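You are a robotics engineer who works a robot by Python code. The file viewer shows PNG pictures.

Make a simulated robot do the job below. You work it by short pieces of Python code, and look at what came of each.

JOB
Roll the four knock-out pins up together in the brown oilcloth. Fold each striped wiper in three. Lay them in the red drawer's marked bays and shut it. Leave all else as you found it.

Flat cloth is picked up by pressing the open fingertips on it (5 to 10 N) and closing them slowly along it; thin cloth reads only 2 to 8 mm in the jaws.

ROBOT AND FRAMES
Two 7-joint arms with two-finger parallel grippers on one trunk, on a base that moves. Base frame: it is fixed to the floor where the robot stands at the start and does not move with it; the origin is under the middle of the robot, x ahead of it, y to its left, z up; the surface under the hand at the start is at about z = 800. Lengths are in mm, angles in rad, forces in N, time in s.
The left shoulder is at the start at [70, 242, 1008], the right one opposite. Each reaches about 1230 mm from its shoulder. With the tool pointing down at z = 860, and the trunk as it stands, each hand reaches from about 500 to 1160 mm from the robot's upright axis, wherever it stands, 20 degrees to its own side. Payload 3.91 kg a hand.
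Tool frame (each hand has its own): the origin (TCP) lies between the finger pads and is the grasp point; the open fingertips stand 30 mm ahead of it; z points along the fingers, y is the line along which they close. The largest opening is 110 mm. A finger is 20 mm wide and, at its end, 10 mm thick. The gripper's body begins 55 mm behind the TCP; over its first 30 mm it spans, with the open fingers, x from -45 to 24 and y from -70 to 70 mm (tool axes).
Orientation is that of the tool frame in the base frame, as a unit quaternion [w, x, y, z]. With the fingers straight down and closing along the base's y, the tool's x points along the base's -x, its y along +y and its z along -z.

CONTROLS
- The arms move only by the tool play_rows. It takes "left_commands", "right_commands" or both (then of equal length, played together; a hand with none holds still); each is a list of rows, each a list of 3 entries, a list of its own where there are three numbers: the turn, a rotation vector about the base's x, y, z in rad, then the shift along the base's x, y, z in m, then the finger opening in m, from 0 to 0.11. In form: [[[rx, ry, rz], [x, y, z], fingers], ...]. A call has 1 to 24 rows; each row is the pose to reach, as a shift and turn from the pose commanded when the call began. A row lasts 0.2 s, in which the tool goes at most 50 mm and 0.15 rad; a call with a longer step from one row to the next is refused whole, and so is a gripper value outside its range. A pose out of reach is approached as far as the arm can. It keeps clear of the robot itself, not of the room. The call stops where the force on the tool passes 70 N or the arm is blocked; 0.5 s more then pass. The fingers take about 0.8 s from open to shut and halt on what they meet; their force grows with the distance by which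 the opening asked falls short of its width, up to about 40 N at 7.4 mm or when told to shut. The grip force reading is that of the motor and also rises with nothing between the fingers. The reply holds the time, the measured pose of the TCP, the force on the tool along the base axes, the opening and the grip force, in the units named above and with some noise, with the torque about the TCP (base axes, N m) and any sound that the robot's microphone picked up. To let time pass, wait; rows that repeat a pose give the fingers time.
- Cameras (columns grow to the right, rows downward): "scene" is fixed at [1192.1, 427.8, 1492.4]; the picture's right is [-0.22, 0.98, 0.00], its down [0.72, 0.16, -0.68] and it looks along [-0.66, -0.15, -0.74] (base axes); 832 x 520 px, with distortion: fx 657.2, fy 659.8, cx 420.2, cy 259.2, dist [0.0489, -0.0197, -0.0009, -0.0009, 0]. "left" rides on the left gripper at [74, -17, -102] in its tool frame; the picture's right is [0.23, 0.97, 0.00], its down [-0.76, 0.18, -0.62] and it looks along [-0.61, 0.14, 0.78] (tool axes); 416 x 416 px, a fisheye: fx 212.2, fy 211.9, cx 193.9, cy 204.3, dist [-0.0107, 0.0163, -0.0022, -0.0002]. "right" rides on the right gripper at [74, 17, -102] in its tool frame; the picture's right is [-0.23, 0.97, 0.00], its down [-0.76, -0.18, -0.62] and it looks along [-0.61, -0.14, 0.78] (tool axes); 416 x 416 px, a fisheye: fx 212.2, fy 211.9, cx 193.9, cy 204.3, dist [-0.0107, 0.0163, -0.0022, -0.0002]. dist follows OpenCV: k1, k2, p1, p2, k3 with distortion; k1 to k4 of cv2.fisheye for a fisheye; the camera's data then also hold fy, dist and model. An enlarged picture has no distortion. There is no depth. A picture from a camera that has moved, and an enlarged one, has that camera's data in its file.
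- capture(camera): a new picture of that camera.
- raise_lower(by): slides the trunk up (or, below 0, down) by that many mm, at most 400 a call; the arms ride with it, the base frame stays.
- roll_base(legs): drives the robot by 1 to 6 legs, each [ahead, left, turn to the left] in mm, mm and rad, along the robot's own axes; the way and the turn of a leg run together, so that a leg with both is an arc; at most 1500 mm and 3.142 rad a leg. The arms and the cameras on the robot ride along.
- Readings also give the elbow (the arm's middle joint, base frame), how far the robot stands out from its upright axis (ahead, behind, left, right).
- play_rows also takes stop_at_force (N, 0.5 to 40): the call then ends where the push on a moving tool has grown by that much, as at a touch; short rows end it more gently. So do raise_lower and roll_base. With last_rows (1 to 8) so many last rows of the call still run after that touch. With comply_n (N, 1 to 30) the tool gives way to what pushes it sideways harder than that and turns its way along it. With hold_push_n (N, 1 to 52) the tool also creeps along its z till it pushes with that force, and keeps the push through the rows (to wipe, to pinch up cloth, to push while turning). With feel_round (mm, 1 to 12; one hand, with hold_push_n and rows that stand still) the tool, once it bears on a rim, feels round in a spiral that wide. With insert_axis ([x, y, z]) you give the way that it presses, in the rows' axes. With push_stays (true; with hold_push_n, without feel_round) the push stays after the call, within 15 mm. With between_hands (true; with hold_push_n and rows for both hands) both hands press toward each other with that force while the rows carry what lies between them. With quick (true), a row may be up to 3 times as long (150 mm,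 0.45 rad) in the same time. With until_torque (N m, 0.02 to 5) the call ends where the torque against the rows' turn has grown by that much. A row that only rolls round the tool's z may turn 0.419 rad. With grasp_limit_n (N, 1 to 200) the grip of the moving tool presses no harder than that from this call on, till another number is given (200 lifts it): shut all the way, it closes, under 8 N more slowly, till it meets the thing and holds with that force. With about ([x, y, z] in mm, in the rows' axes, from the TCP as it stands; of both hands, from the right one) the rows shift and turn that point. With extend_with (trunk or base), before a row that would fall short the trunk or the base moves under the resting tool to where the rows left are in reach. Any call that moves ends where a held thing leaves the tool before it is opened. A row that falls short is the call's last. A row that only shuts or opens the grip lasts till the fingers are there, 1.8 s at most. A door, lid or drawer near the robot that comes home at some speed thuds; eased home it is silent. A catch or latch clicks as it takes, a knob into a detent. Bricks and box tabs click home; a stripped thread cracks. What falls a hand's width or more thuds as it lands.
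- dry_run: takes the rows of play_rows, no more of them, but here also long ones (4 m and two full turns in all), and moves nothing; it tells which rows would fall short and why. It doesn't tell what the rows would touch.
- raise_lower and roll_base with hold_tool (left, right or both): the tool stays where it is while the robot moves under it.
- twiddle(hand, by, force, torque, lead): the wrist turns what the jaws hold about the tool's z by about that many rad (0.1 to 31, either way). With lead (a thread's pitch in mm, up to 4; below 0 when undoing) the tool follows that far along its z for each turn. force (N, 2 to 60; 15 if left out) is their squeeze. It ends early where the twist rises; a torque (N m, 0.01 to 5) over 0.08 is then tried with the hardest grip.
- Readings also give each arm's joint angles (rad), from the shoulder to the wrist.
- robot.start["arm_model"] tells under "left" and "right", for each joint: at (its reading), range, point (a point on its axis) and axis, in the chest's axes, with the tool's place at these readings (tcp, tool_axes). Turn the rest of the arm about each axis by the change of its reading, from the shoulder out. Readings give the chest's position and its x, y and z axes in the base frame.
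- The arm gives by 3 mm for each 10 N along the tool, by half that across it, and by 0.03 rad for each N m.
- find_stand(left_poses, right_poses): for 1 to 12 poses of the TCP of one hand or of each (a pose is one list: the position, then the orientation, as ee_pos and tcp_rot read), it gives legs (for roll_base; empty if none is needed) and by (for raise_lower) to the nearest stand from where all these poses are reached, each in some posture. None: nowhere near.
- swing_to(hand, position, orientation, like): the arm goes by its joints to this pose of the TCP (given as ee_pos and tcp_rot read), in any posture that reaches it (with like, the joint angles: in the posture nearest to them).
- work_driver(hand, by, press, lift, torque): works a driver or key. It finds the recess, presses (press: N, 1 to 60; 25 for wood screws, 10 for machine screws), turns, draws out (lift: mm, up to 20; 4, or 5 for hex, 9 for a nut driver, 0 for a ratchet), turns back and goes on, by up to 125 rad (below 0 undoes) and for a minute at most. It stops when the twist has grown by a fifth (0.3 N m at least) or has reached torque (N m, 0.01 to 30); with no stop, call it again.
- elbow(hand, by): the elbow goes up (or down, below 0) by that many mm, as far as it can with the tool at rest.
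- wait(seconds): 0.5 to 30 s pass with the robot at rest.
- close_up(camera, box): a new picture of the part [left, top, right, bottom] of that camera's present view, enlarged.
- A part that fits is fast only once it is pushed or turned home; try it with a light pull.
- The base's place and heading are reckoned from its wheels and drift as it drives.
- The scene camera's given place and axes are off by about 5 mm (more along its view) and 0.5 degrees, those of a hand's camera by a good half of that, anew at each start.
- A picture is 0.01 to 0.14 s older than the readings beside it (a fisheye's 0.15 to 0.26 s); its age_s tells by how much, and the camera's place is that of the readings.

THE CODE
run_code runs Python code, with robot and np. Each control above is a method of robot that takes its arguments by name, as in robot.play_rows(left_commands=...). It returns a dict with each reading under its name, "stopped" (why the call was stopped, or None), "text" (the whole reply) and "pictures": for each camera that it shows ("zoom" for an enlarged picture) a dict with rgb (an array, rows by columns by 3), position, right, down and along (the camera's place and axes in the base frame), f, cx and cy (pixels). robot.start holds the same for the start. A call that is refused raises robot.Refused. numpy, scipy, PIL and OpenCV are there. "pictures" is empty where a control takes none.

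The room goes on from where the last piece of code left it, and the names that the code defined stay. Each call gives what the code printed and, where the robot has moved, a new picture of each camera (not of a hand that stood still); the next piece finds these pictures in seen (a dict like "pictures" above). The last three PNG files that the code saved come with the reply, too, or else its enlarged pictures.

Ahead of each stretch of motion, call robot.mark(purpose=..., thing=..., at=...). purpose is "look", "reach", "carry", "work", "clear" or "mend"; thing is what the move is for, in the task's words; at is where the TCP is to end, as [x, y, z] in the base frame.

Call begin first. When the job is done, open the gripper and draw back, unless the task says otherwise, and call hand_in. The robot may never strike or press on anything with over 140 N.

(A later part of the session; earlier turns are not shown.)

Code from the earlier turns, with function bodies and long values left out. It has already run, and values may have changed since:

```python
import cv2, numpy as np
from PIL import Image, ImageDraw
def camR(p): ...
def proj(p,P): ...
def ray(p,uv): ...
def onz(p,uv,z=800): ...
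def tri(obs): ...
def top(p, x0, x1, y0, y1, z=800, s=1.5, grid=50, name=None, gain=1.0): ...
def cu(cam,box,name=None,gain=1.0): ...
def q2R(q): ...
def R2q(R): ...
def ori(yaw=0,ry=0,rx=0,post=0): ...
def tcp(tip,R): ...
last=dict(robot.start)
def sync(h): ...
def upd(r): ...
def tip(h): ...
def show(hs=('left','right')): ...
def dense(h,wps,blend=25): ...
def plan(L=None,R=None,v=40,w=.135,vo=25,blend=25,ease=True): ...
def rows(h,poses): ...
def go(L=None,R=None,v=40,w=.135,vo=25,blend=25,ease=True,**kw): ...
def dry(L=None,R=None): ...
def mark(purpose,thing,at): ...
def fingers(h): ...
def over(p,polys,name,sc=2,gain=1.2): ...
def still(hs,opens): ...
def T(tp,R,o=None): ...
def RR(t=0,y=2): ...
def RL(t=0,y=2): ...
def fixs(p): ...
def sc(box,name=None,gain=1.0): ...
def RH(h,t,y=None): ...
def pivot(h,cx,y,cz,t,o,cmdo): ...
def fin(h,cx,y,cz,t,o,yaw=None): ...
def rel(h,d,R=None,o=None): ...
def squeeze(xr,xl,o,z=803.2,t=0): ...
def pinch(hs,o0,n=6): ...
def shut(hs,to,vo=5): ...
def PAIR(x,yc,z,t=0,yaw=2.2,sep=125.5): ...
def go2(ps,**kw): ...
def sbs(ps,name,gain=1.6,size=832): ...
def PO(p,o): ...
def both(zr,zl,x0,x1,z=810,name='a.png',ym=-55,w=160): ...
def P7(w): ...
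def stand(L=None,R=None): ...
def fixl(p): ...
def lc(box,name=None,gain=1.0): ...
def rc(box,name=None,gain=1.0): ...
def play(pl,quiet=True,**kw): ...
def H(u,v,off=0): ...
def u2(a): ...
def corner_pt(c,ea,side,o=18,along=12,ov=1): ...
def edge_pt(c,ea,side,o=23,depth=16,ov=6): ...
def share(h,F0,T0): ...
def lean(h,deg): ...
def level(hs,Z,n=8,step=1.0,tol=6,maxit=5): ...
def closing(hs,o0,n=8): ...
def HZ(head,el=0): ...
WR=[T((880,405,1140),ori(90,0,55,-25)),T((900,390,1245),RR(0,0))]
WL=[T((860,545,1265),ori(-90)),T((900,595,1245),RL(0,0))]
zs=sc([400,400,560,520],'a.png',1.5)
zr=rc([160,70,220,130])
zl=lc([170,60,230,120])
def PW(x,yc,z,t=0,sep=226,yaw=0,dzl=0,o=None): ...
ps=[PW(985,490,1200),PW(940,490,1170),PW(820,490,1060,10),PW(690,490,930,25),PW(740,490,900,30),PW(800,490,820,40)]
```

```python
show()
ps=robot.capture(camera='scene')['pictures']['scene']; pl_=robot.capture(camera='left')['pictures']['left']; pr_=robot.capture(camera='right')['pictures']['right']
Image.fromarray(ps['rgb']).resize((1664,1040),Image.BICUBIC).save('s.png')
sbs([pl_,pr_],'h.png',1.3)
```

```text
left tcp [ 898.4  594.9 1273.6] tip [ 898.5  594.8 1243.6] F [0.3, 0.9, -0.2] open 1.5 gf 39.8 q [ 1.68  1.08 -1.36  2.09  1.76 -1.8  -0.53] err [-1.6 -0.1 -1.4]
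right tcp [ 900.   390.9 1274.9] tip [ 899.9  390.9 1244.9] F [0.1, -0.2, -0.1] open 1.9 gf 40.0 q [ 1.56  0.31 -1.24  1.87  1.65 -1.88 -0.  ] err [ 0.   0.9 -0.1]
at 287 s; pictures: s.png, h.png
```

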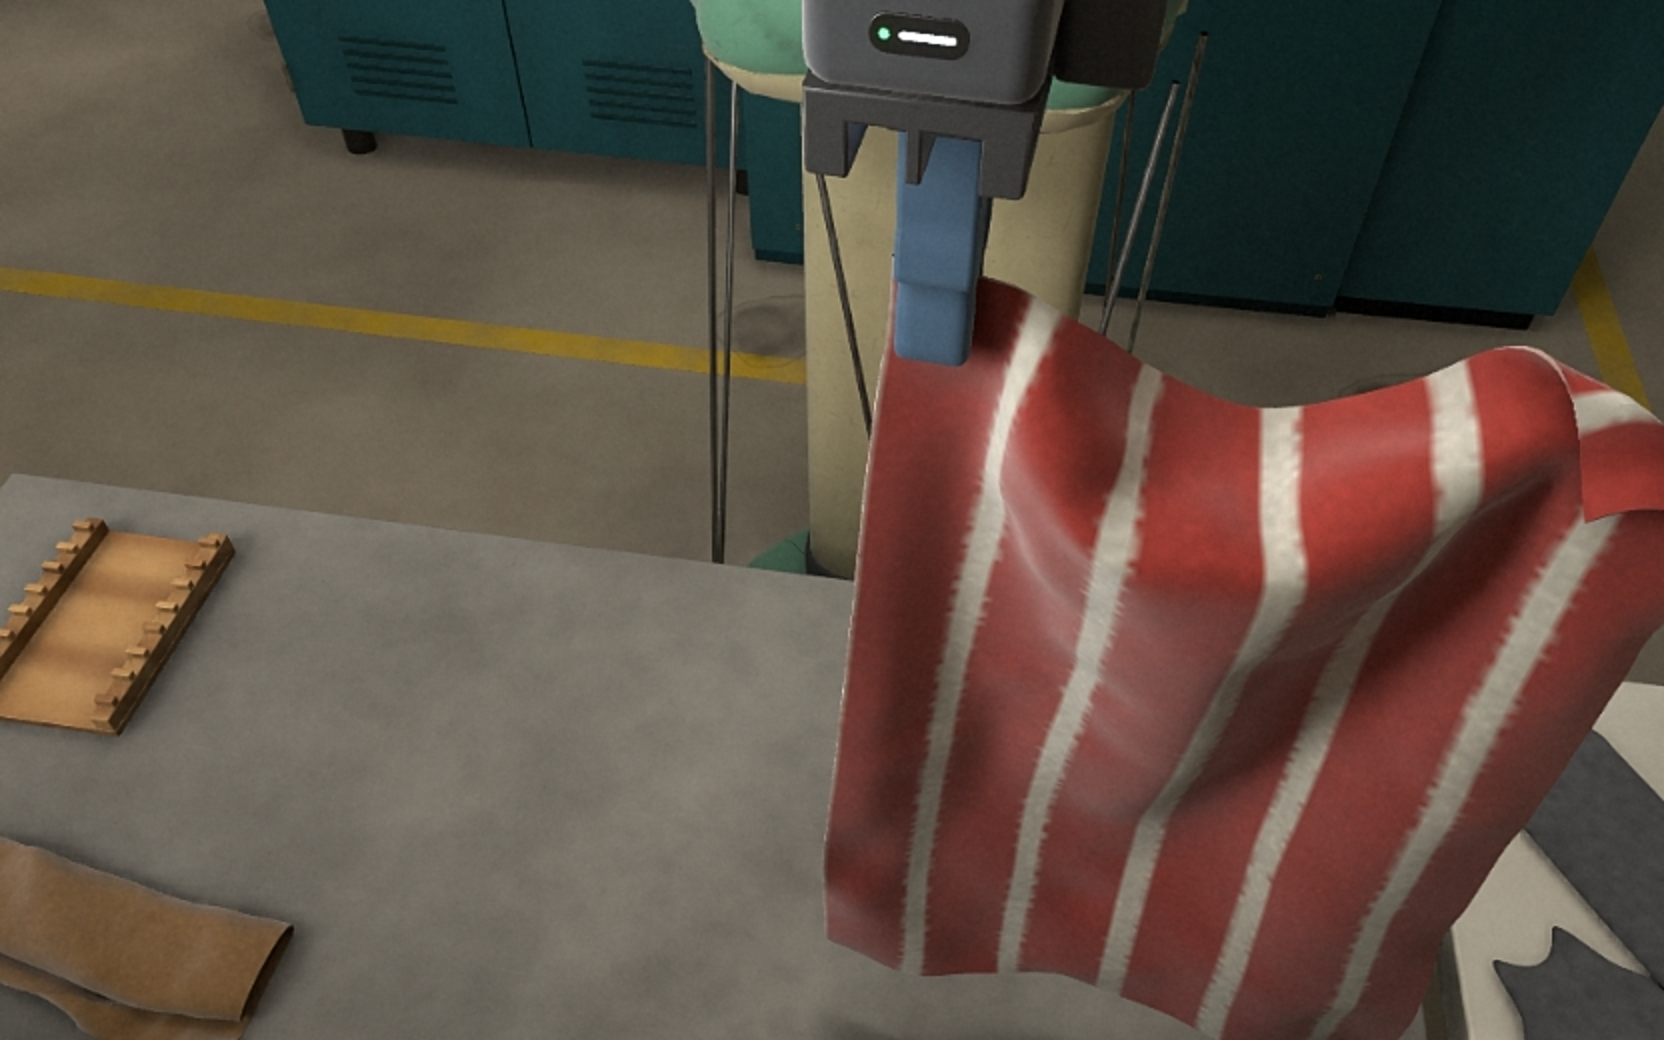

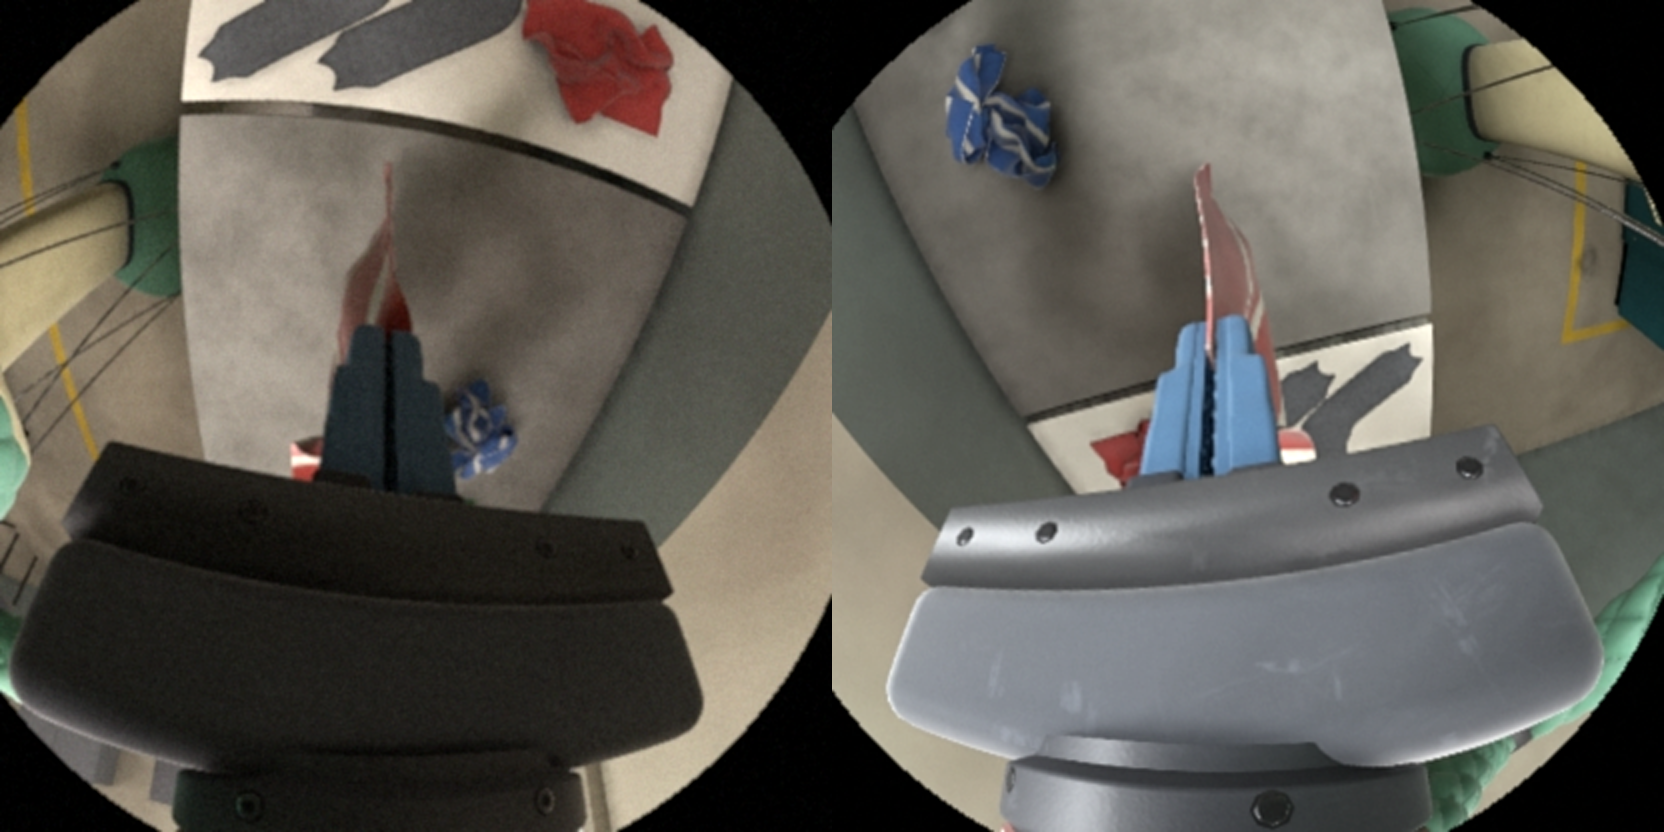

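```python
mark('work','red striped wiper',PW(700,490,930,25)[1][0])
r=go2([PW(985,490,1205),PW(945,490,1172),PW(825,490,1060,10),PW(700,490,930,25)],v=[22,22,28,28],blend=20)
show()
ps=fixs(robot.capture(camera='scene')['pictures']['scene']); pl_=fixl(robot.capture(camera='left')['pictures']['left']); pr_=robot.capture(camera='right')['pictures']['right']
a=top(pr_,640,1060,280,700,z=802,s=1.9,grid=20,gain=1.3); b=top(pl_,640,1060,280,700,z=802,s=1.9,grid=20,gain=1.6)
Image.fromarray(np.hstack([a,b])).save('a.png')
```

```text
left tcp [712.2 602.7 955.3] tip [699.7 602.6 928. ] F [0.9, 0.2, -0.2] open 1.5 gf 40.0 q [ 1.25  1.22 -1.62  2.3   1.63 -1.58 -0.49] err [-0.5 -0.3 -1.9]
right tcp [712.7 378.4 957.3] tip [699.9 378.3 930.1] F [-0.2, -0.4, -0.1] open 1.9 gf 40.4 q [ 1.22  0.39 -1.58  2.08  1.65 -1.56  0.12] err [0.  1.4 0.1]
at 293 s; pictures: scene, right, left, a.png
```

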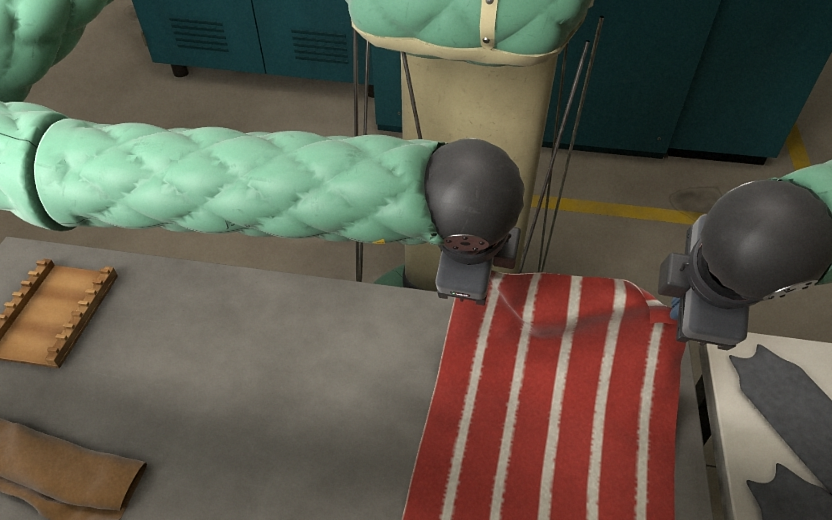

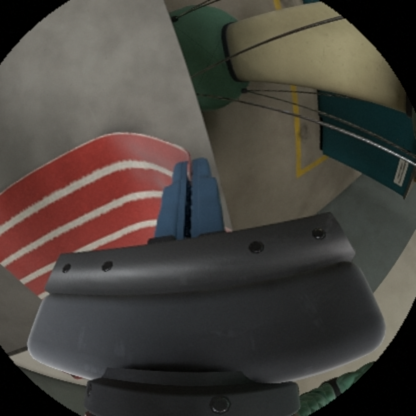

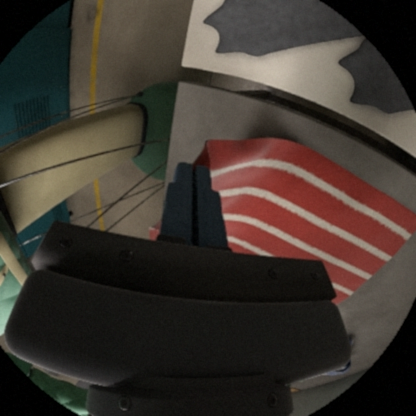

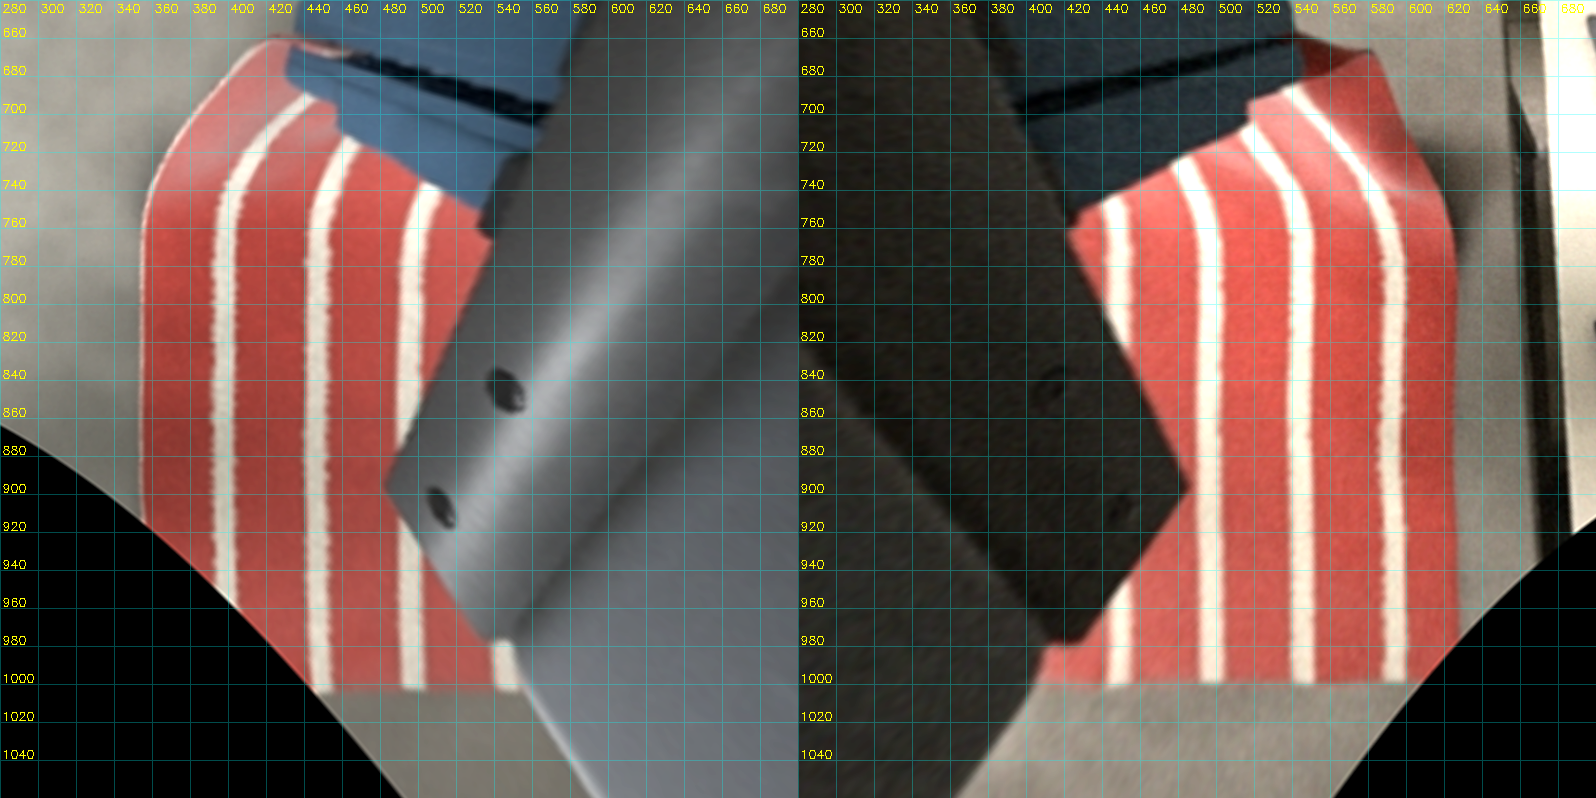

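```python
z1=sc([590,250,720,360],'a.png',1.3)
z2=lc([130,110,290,270],'b.png',1.8)
z3=sc([430,240,560,350],'c.png',1.3)
```

```text
at 293 s; pictures: a.png, b.png, c.png
```

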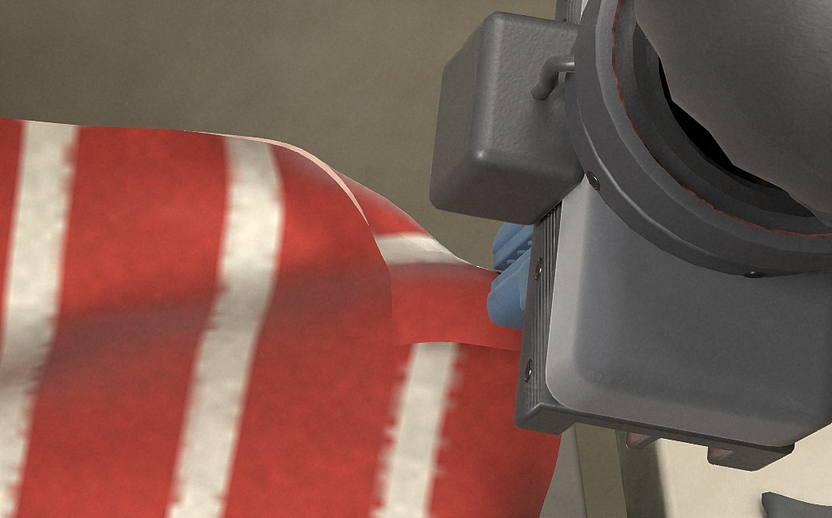

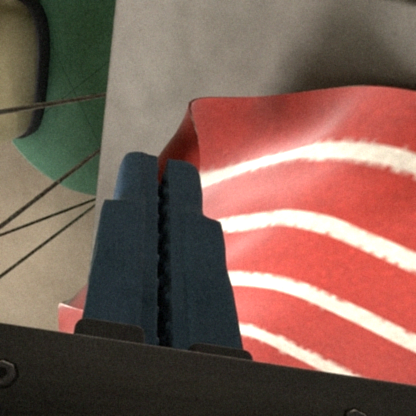

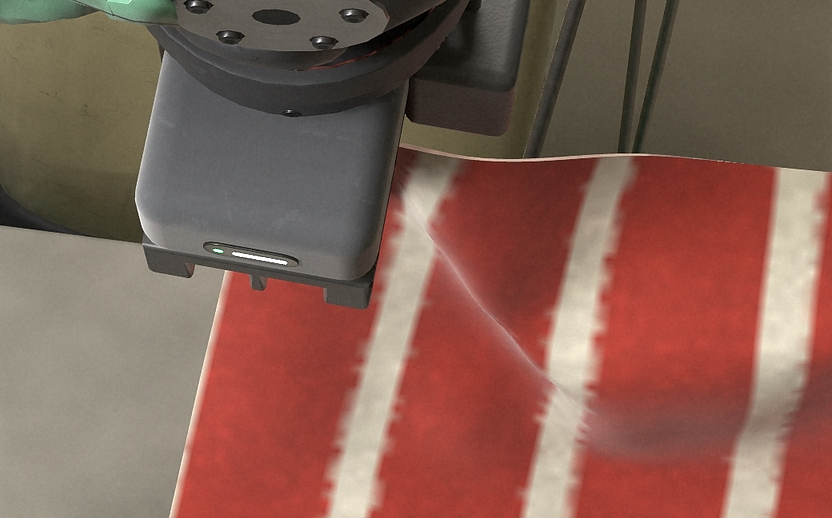

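```python
def PW2(xl,xr,yl,yr,zl,zr,tl,tr,yaw=0,o=None):
    return T([xl,yl,zl],RL(tl,yaw),o),T([xr,yr,zr],RR(tr,yaw),o)
w=[PW2(750,750,603,373,906,906,25,30),PW2(810,810,603,369,866,864,22,37),PW2(843,843,603,368,840,832,20,40),PW2(841,845,603,368,824,818,20,40)]
mark('work','red striped wiper',w[-1][1][0])
r=go2(w,v=[24,24,18,10],blend=15)
show()
def shots():
    return fixs(robot.capture(camera='scene')['pictures']['scene']),fixl(robot.capture(camera='left')['pictures']['left']),robot.capture(camera='right')['pictures']['right']
ps,pl_,pr_=shots()
a=top(pr_,680,1020,300,540,z=805,s=2.6,grid=20,gain=1.3); b=top(pl_,680,1020,440,680,z=805,s=2.6,grid=20,gain=1.6)
Image.fromarray(np.hstack([a,b])).save('a.png')
```

```text
left tcp [850.1 602.4 850.7] tip [840.  602.4 822.5] F [0.6, 0.4, -0.1] open 1.5 gf 40.7 q [ 1.21  1.03 -1.66  1.96  1.52 -1.47 -0.65] err [-1.2 -0.6 -1.5]
right tcp [864.  368.7 841.1] tip [844.6 368.6 818.2] F [0.2, -0.5, 0.2] open 1.9 gf 39.6 q [ 1.13  0.33 -1.58  1.56  1.81 -1.65 -0.33] err [-0.3  0.7  0.1]
at 295 s; pictures: scene, right, left, a.png
```

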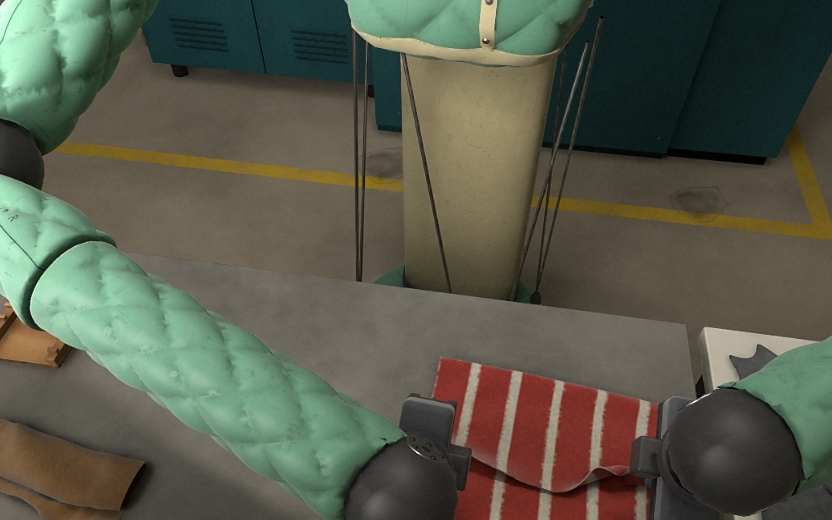

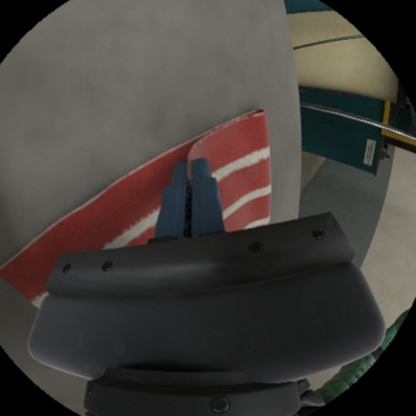

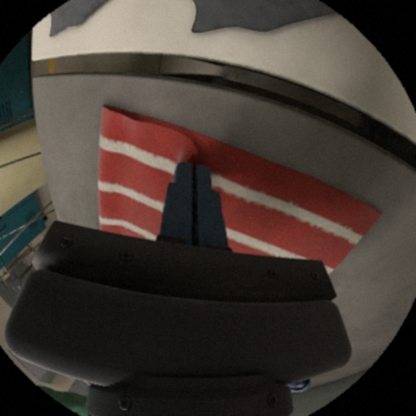

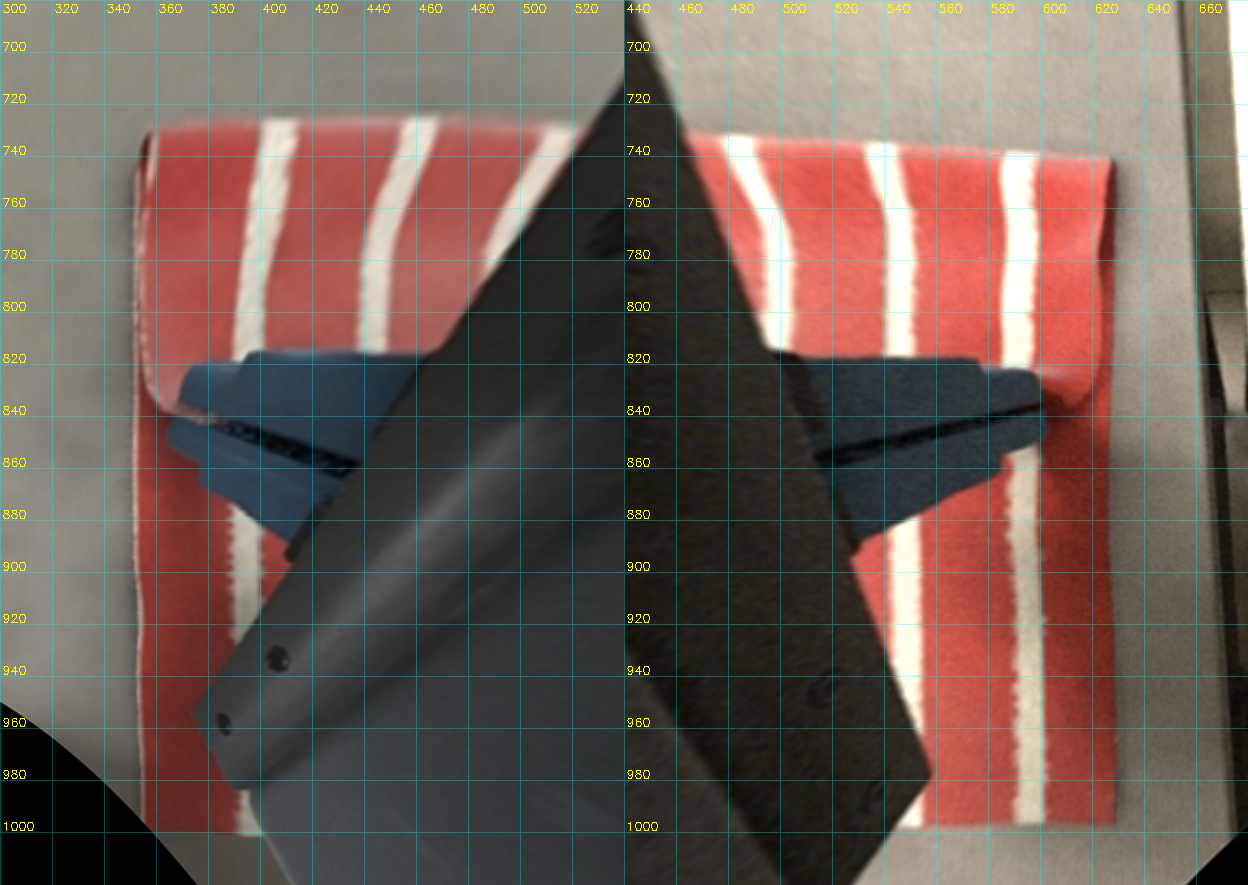

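```python
z1=sc([540,420,700,520],'a.png',1.4)
z2=lc([110,90,290,270],'b.png',1.8)
```

```text
at 295 s; pictures: a.png, b.png
```

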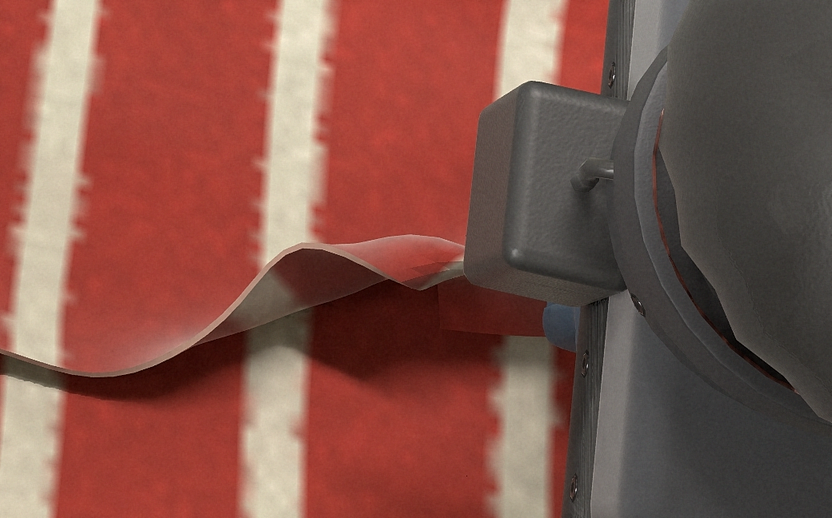

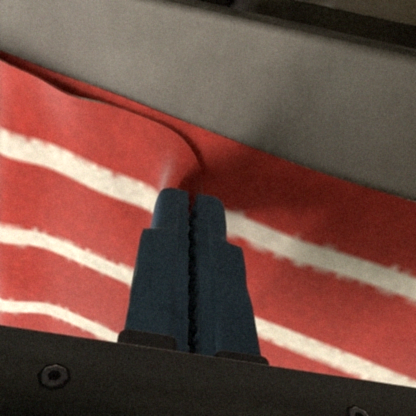

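```python
mark('clear','red striped wiper',[885,368,880])
go(L=[(None,None,18)],R=[(None,None,14)],vo=9,ease=False)
w=[PW2(858,868,603,368,848,842,20,40,o=23),PW2(920,925,610,368,862,860,10,18,o=23),PW2(979,982.5,614,368,832,832,0,0,o=23)]
mark('reach','red striped wiper',w[-1][1][0])
r=go2(w,v=[16,30,24],blend=20)
show()
ps,pl_,pr_=shots()
a=top(ps,700,940,330,660,z=804,s=2.6,grid=20,gain=1.3,name='s.png')
a=top(pr_,820,1040,300,480,z=802,s=4,grid=10,gain=1.3); b=top(pl_,820,1040,500,680,z=802,s=4,grid=10,gain=1.7)
Image.fromarray(np.hstack([a,b])).save('a.png')
```

```text
left tcp [978.8 613.1 860.3] tip [978.8 613.  830.3] F [1.0, 0.3, -0.1] open 24.1 gf 0.1 q [ 1.24  0.98 -1.62  1.83  1.3  -1.3  -0.69] err [-0.2 -0.9 -1.7]
right tcp [982.9 369.  862.3] tip [982.7 368.9 832.3] F [-0.2, -0.5, 0.2] open 23.3 gf 0.0 q [ 1.28  0.34 -1.66  1.64  1.27 -1.41 -0.24] err [0.4 1.  0.3]
at 299 s; pictures: scene, right, left, s.png, a.png
```

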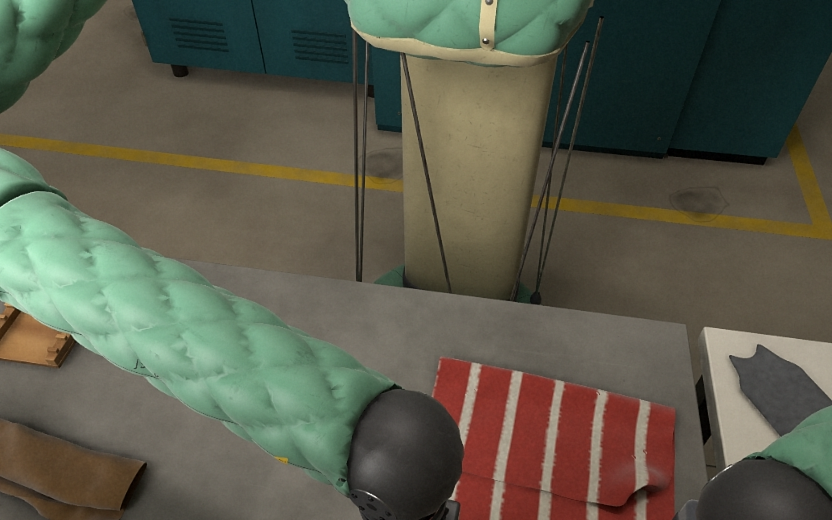

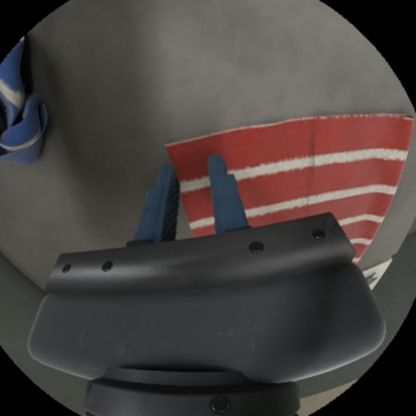

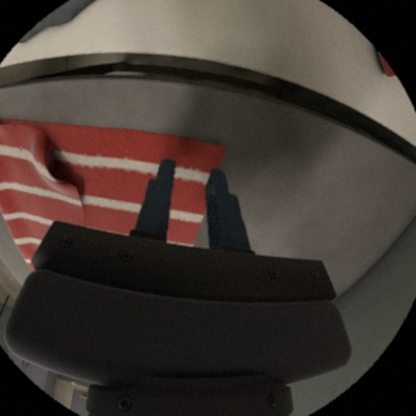

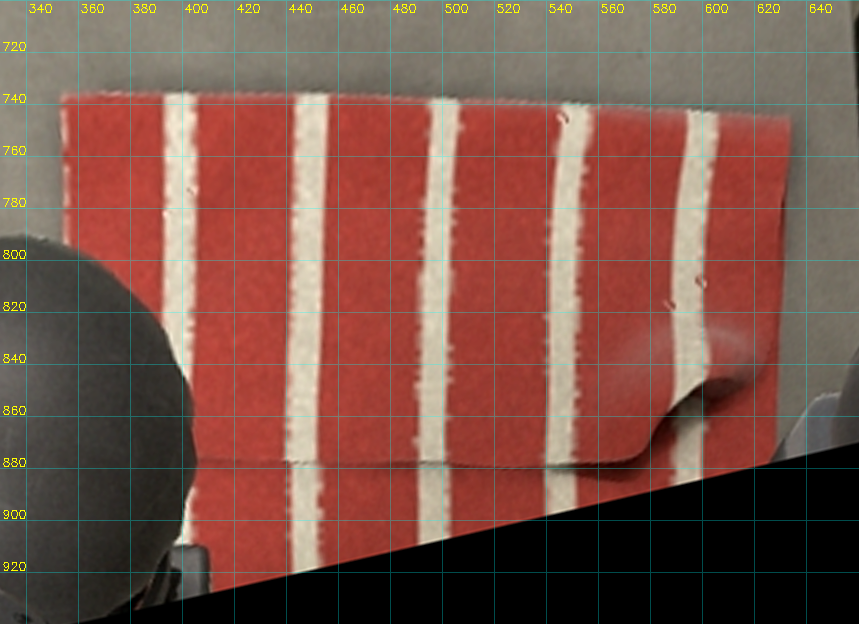

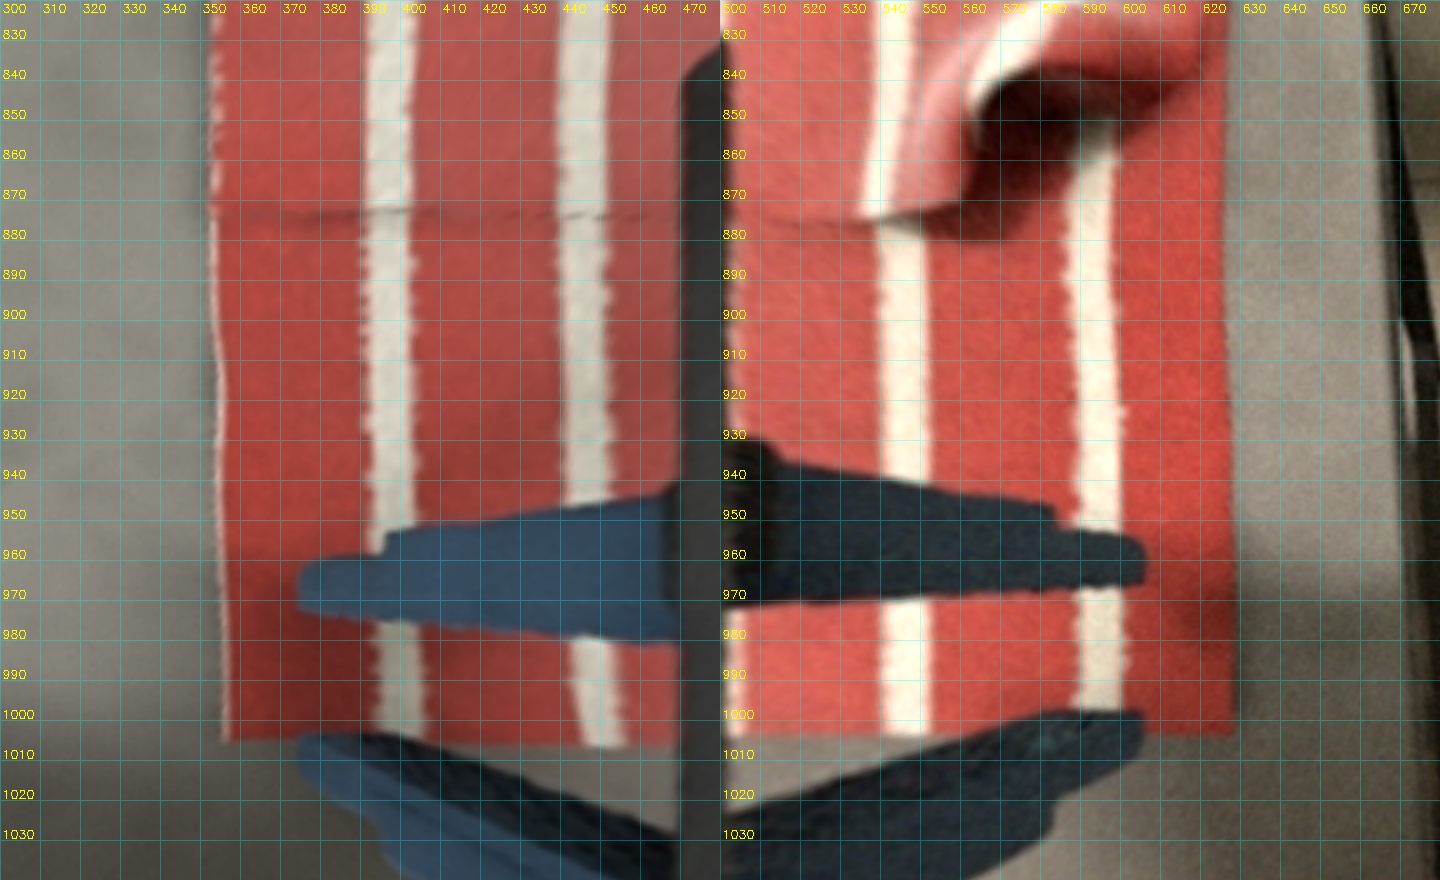

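```python
z1=sc([590,450,700,520],'a.png',1.5)
z2=lc([0,110,120,230],'b.png',2.0)
```

```text
at 299 s; pictures: a.png, b.png
```

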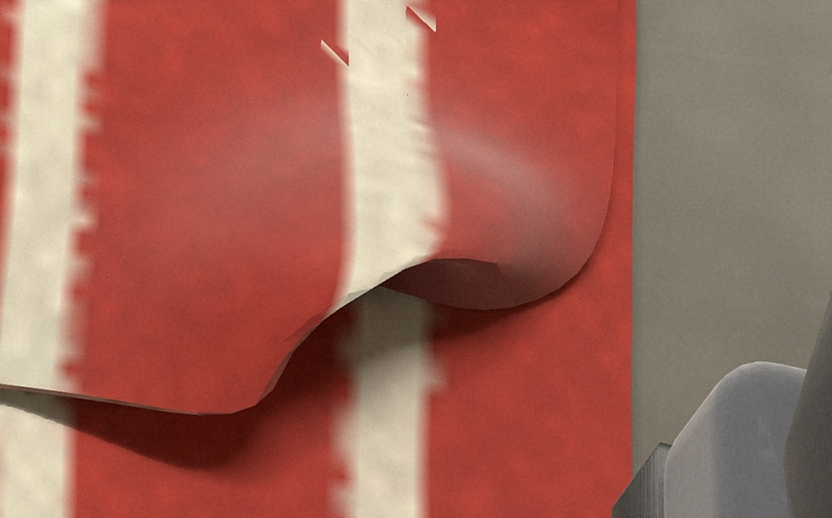

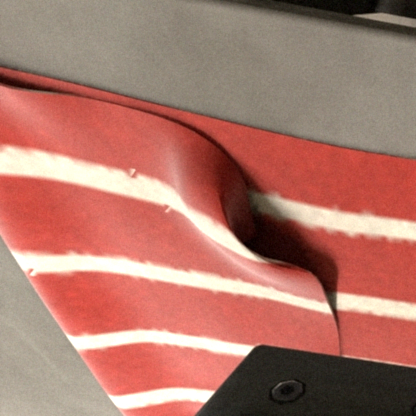

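```python
z2=lc([20,140,100,220],'b.png',2.2)
pts=[(220,415),(262,403),(290,355),(330,315),(380,286),(430,260),(470,259),(498,264)]
im=cv2.resize(np.clip(z2['rgb']*2.4,0,255).astype(np.uint8),None,fx=2.4,fy=2.4,interpolation=cv2.INTER_CUBIC)
for k,uv in enumerate(pts):
    P=[onz(z1,uv,z)[0] for z in (803,810,820,830,840)]
    q=(proj(z2,P)+.5)*2.4-.5
    cv2.polylines(im,[q.round().astype(np.int32)],False,(0,255,255),1)
    for j,qq in enumerate(q): cv2.circle(im,tuple(int(a) for a in qq.round()),2,(255,255,0),-1)
    cv2.putText(im,str(k),tuple(int(a) for a in q[0].round()+[4,0]),0,.5,(0,255,0),1)
    print(k,np.round(P[0],1),np.round(P[2],1))
Image.fromarray(im).save('b.png')
for uv in [(600,235),(570,280),(500,308),(440,303),(380,286)]: print(uv,np.round(onz(z1,uv,804)[0],1))
```

```text
0 [876.2 572.5 803. ] [884.  568.9 820. ]
1 [873.1 578.3 803. ] [881.  574.6 820. ]
2 [865.2 582.1 803. ] [873.3 578.3 820. ]
3 [858.  587.6 803. ] [866.2 583.7 820. ]
4 [852.  594.6 803. ] [860.4 590.5 820. ]
5 [846.4 601.7 803. ] [855.  597.4 820. ]
6 [845.  607.3 803. ] [853.6 602.9 820. ]
7 [844.9 611.2 803. ] [853.5 606.7 820. ]
(600, 235) [837.7 625.5 804. ]
(570, 280) [845.6 621.1 804. ]
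(500, 308) [852.  611.2 804. ]
(440, 303) [853.2 602.8 804. ]
(380, 286) [852.5 594.4 804. ]
at 299 s; pictures: b.png
```

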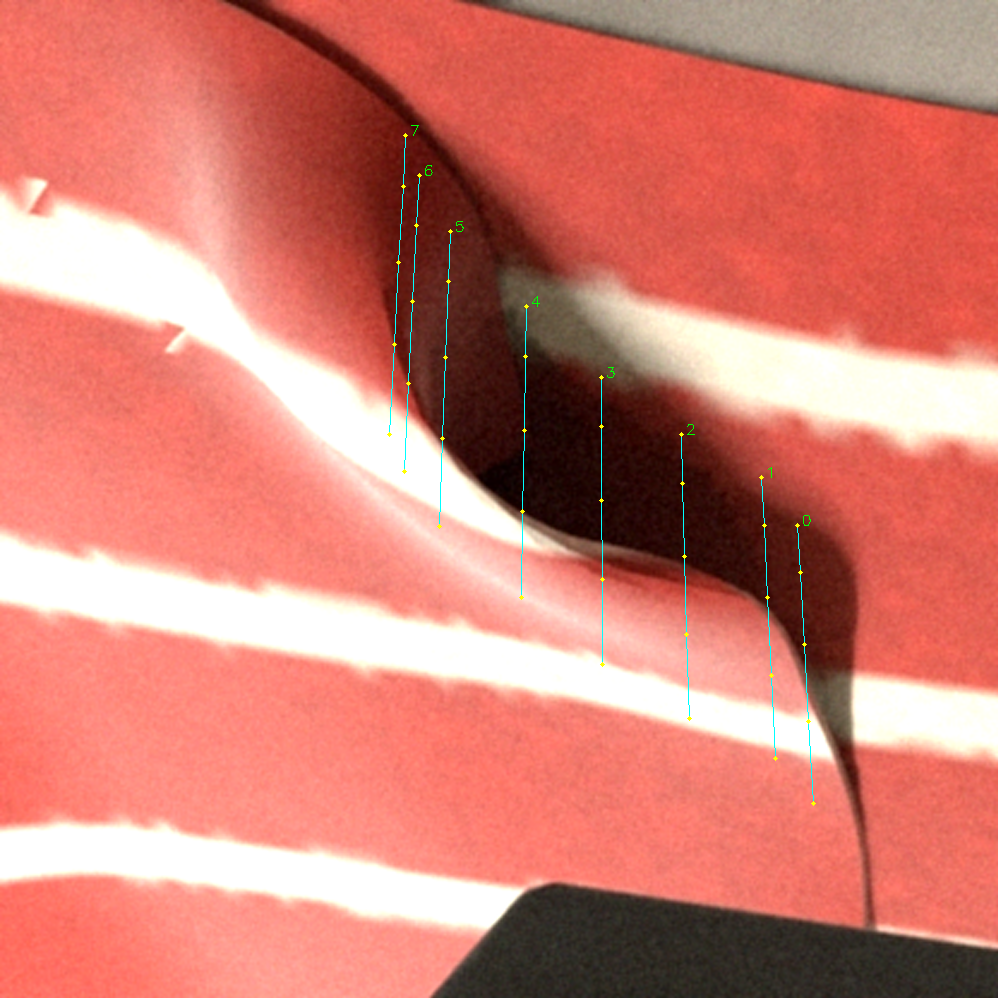

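```python
Rg=RL(50,30); a_=Rg.apply([0,0,1]); E=np.array([863.5,591,831.3]); G=E+15.5*a_
w=[T([930,606,862],RL(28,17),21),T(G-38*a_,Rg,21),T(G-14*a_,Rg,21)]
dry(L=w+[T(G,Rg)])
mark('mend','red striped wiper',tcp(G,Rg))
r=go(L=w,v=[30,26,12],blend=12)
show(['left'])
z2=lc([130,100,260,230],'b.png',2.2); z1=sc([590,450,700,520],'a.png',1.5)
```

```text
every row is in reach
left tcp [881.5 601.5 848. ] tip [861.7 590.  828.6] F [1.1, 0.0, -0.7] open 21.1 gf 0.1 q [ 1.11  0.97 -1.56  1.65  2.08 -1.57 -0.47] err [-0.9 -0.4 -1.6]
at 302 s; pictures: scene, left, b.png, a.png
```

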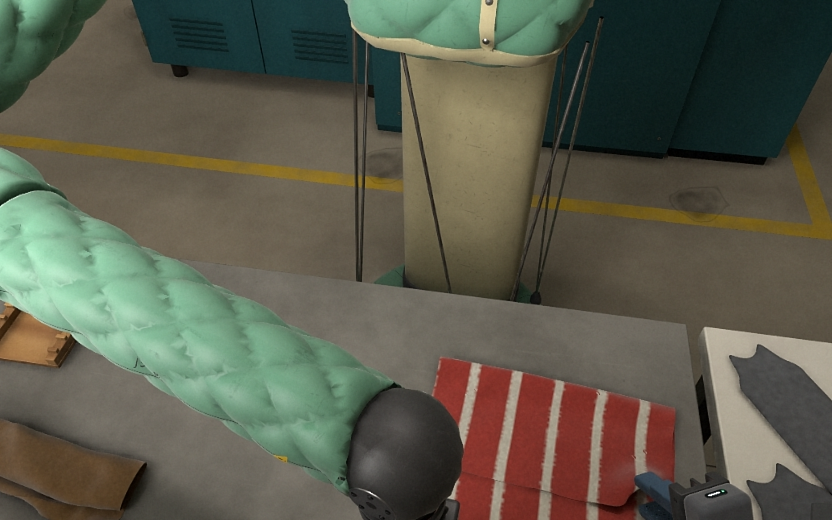

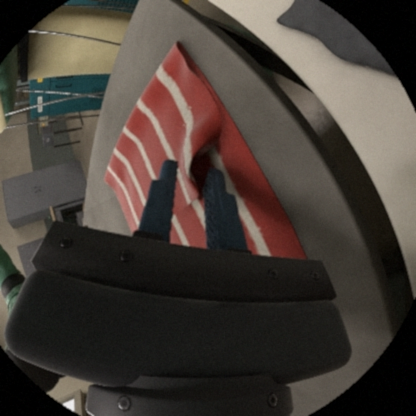

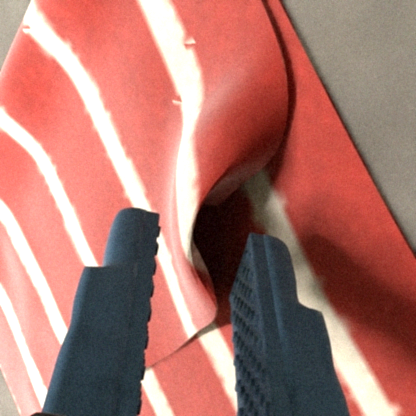

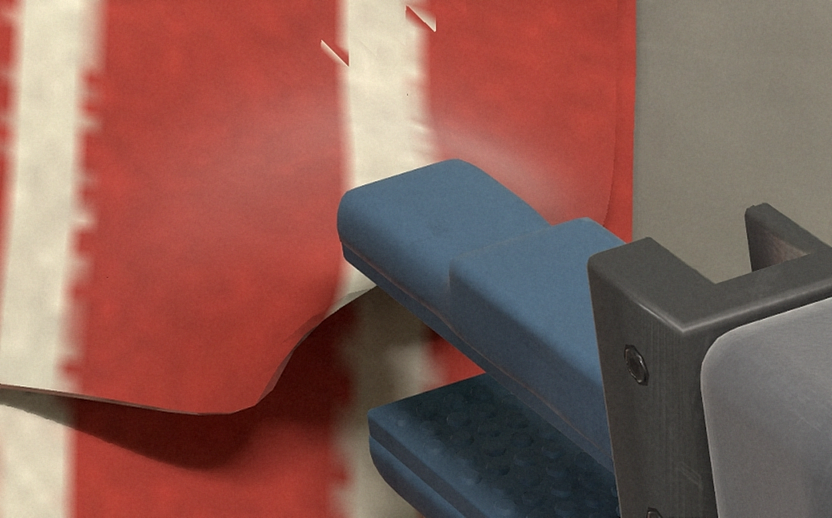

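```python
r=go(L=[T(G,Rg,21)],v=7,ease=False)
r=play(still(['left'],[12,4,0,0]))
show(['left'])
if last['left_opening']>0.4:
    r=go(L=[T([858,592,856],RL(42,12),0)],v=14,blend=5)
show(['left'])
z2=lc([110,80,280,250],'b.png',2.2); z1=sc([570,430,715,520],'a.png',1.5)
```

```text
left tcp [872.2 595.7 838.7] tip [852.5 584.2 819.2] F [0.9, 0.2, 0.3] open 2.2 gf 39.9 q [ 1.1   0.97 -1.56  1.67  2.06 -1.55 -0.46] err [-0.9 -0.9 -1.9]
left tcp [876.6 594.9 876.9] tip [857.1 590.8 854.5] F [0.9, -0.2, 0.8] open 2.2 gf 39.8 q [ 1.19  0.95 -1.6   1.74  1.9  -1.67 -0.59] err [-1.  -1.3 -1.4]
at 310 s; pictures: scene, left, b.png, a.png
```

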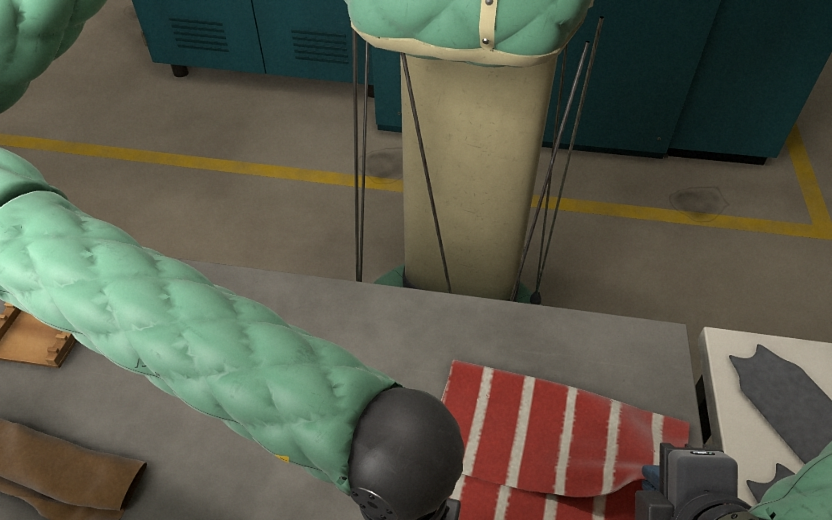

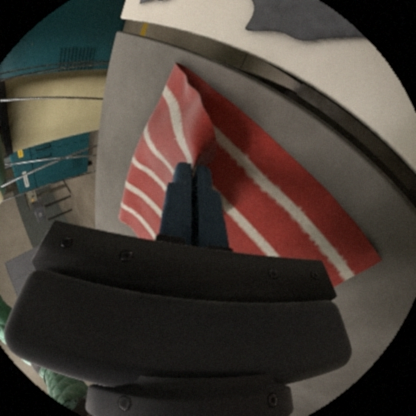

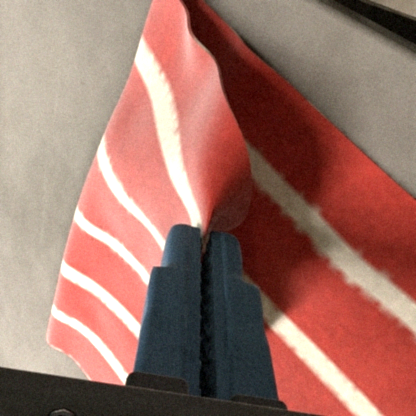

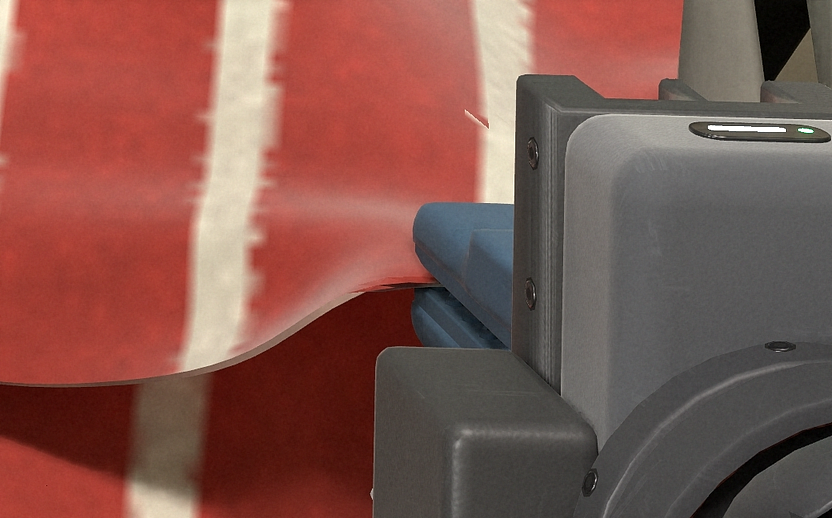

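```python
z2=lc([165,115,235,185],'b.png',2.4)
Image.open('b.png').resize((1000,1000),Image.BICUBIC).save('b.png')
ps,pl_,pr_=shots()
a=top(ps,700,940,330,680,z=804,s=2.6,grid=20,gain=1.3,name='s.png')
a=top(pr_,700,1040,300,560,z=802,s=2.6,grid=20,gain=1.3); b=top(pl_,700,1040,440,700,z=802,s=2.6,grid=20,gain=1.7)
Image.fromarray(np.hstack([a,b])).save('a.png')
```

```text
at 310 s; pictures: b.png, s.png, a.png
```

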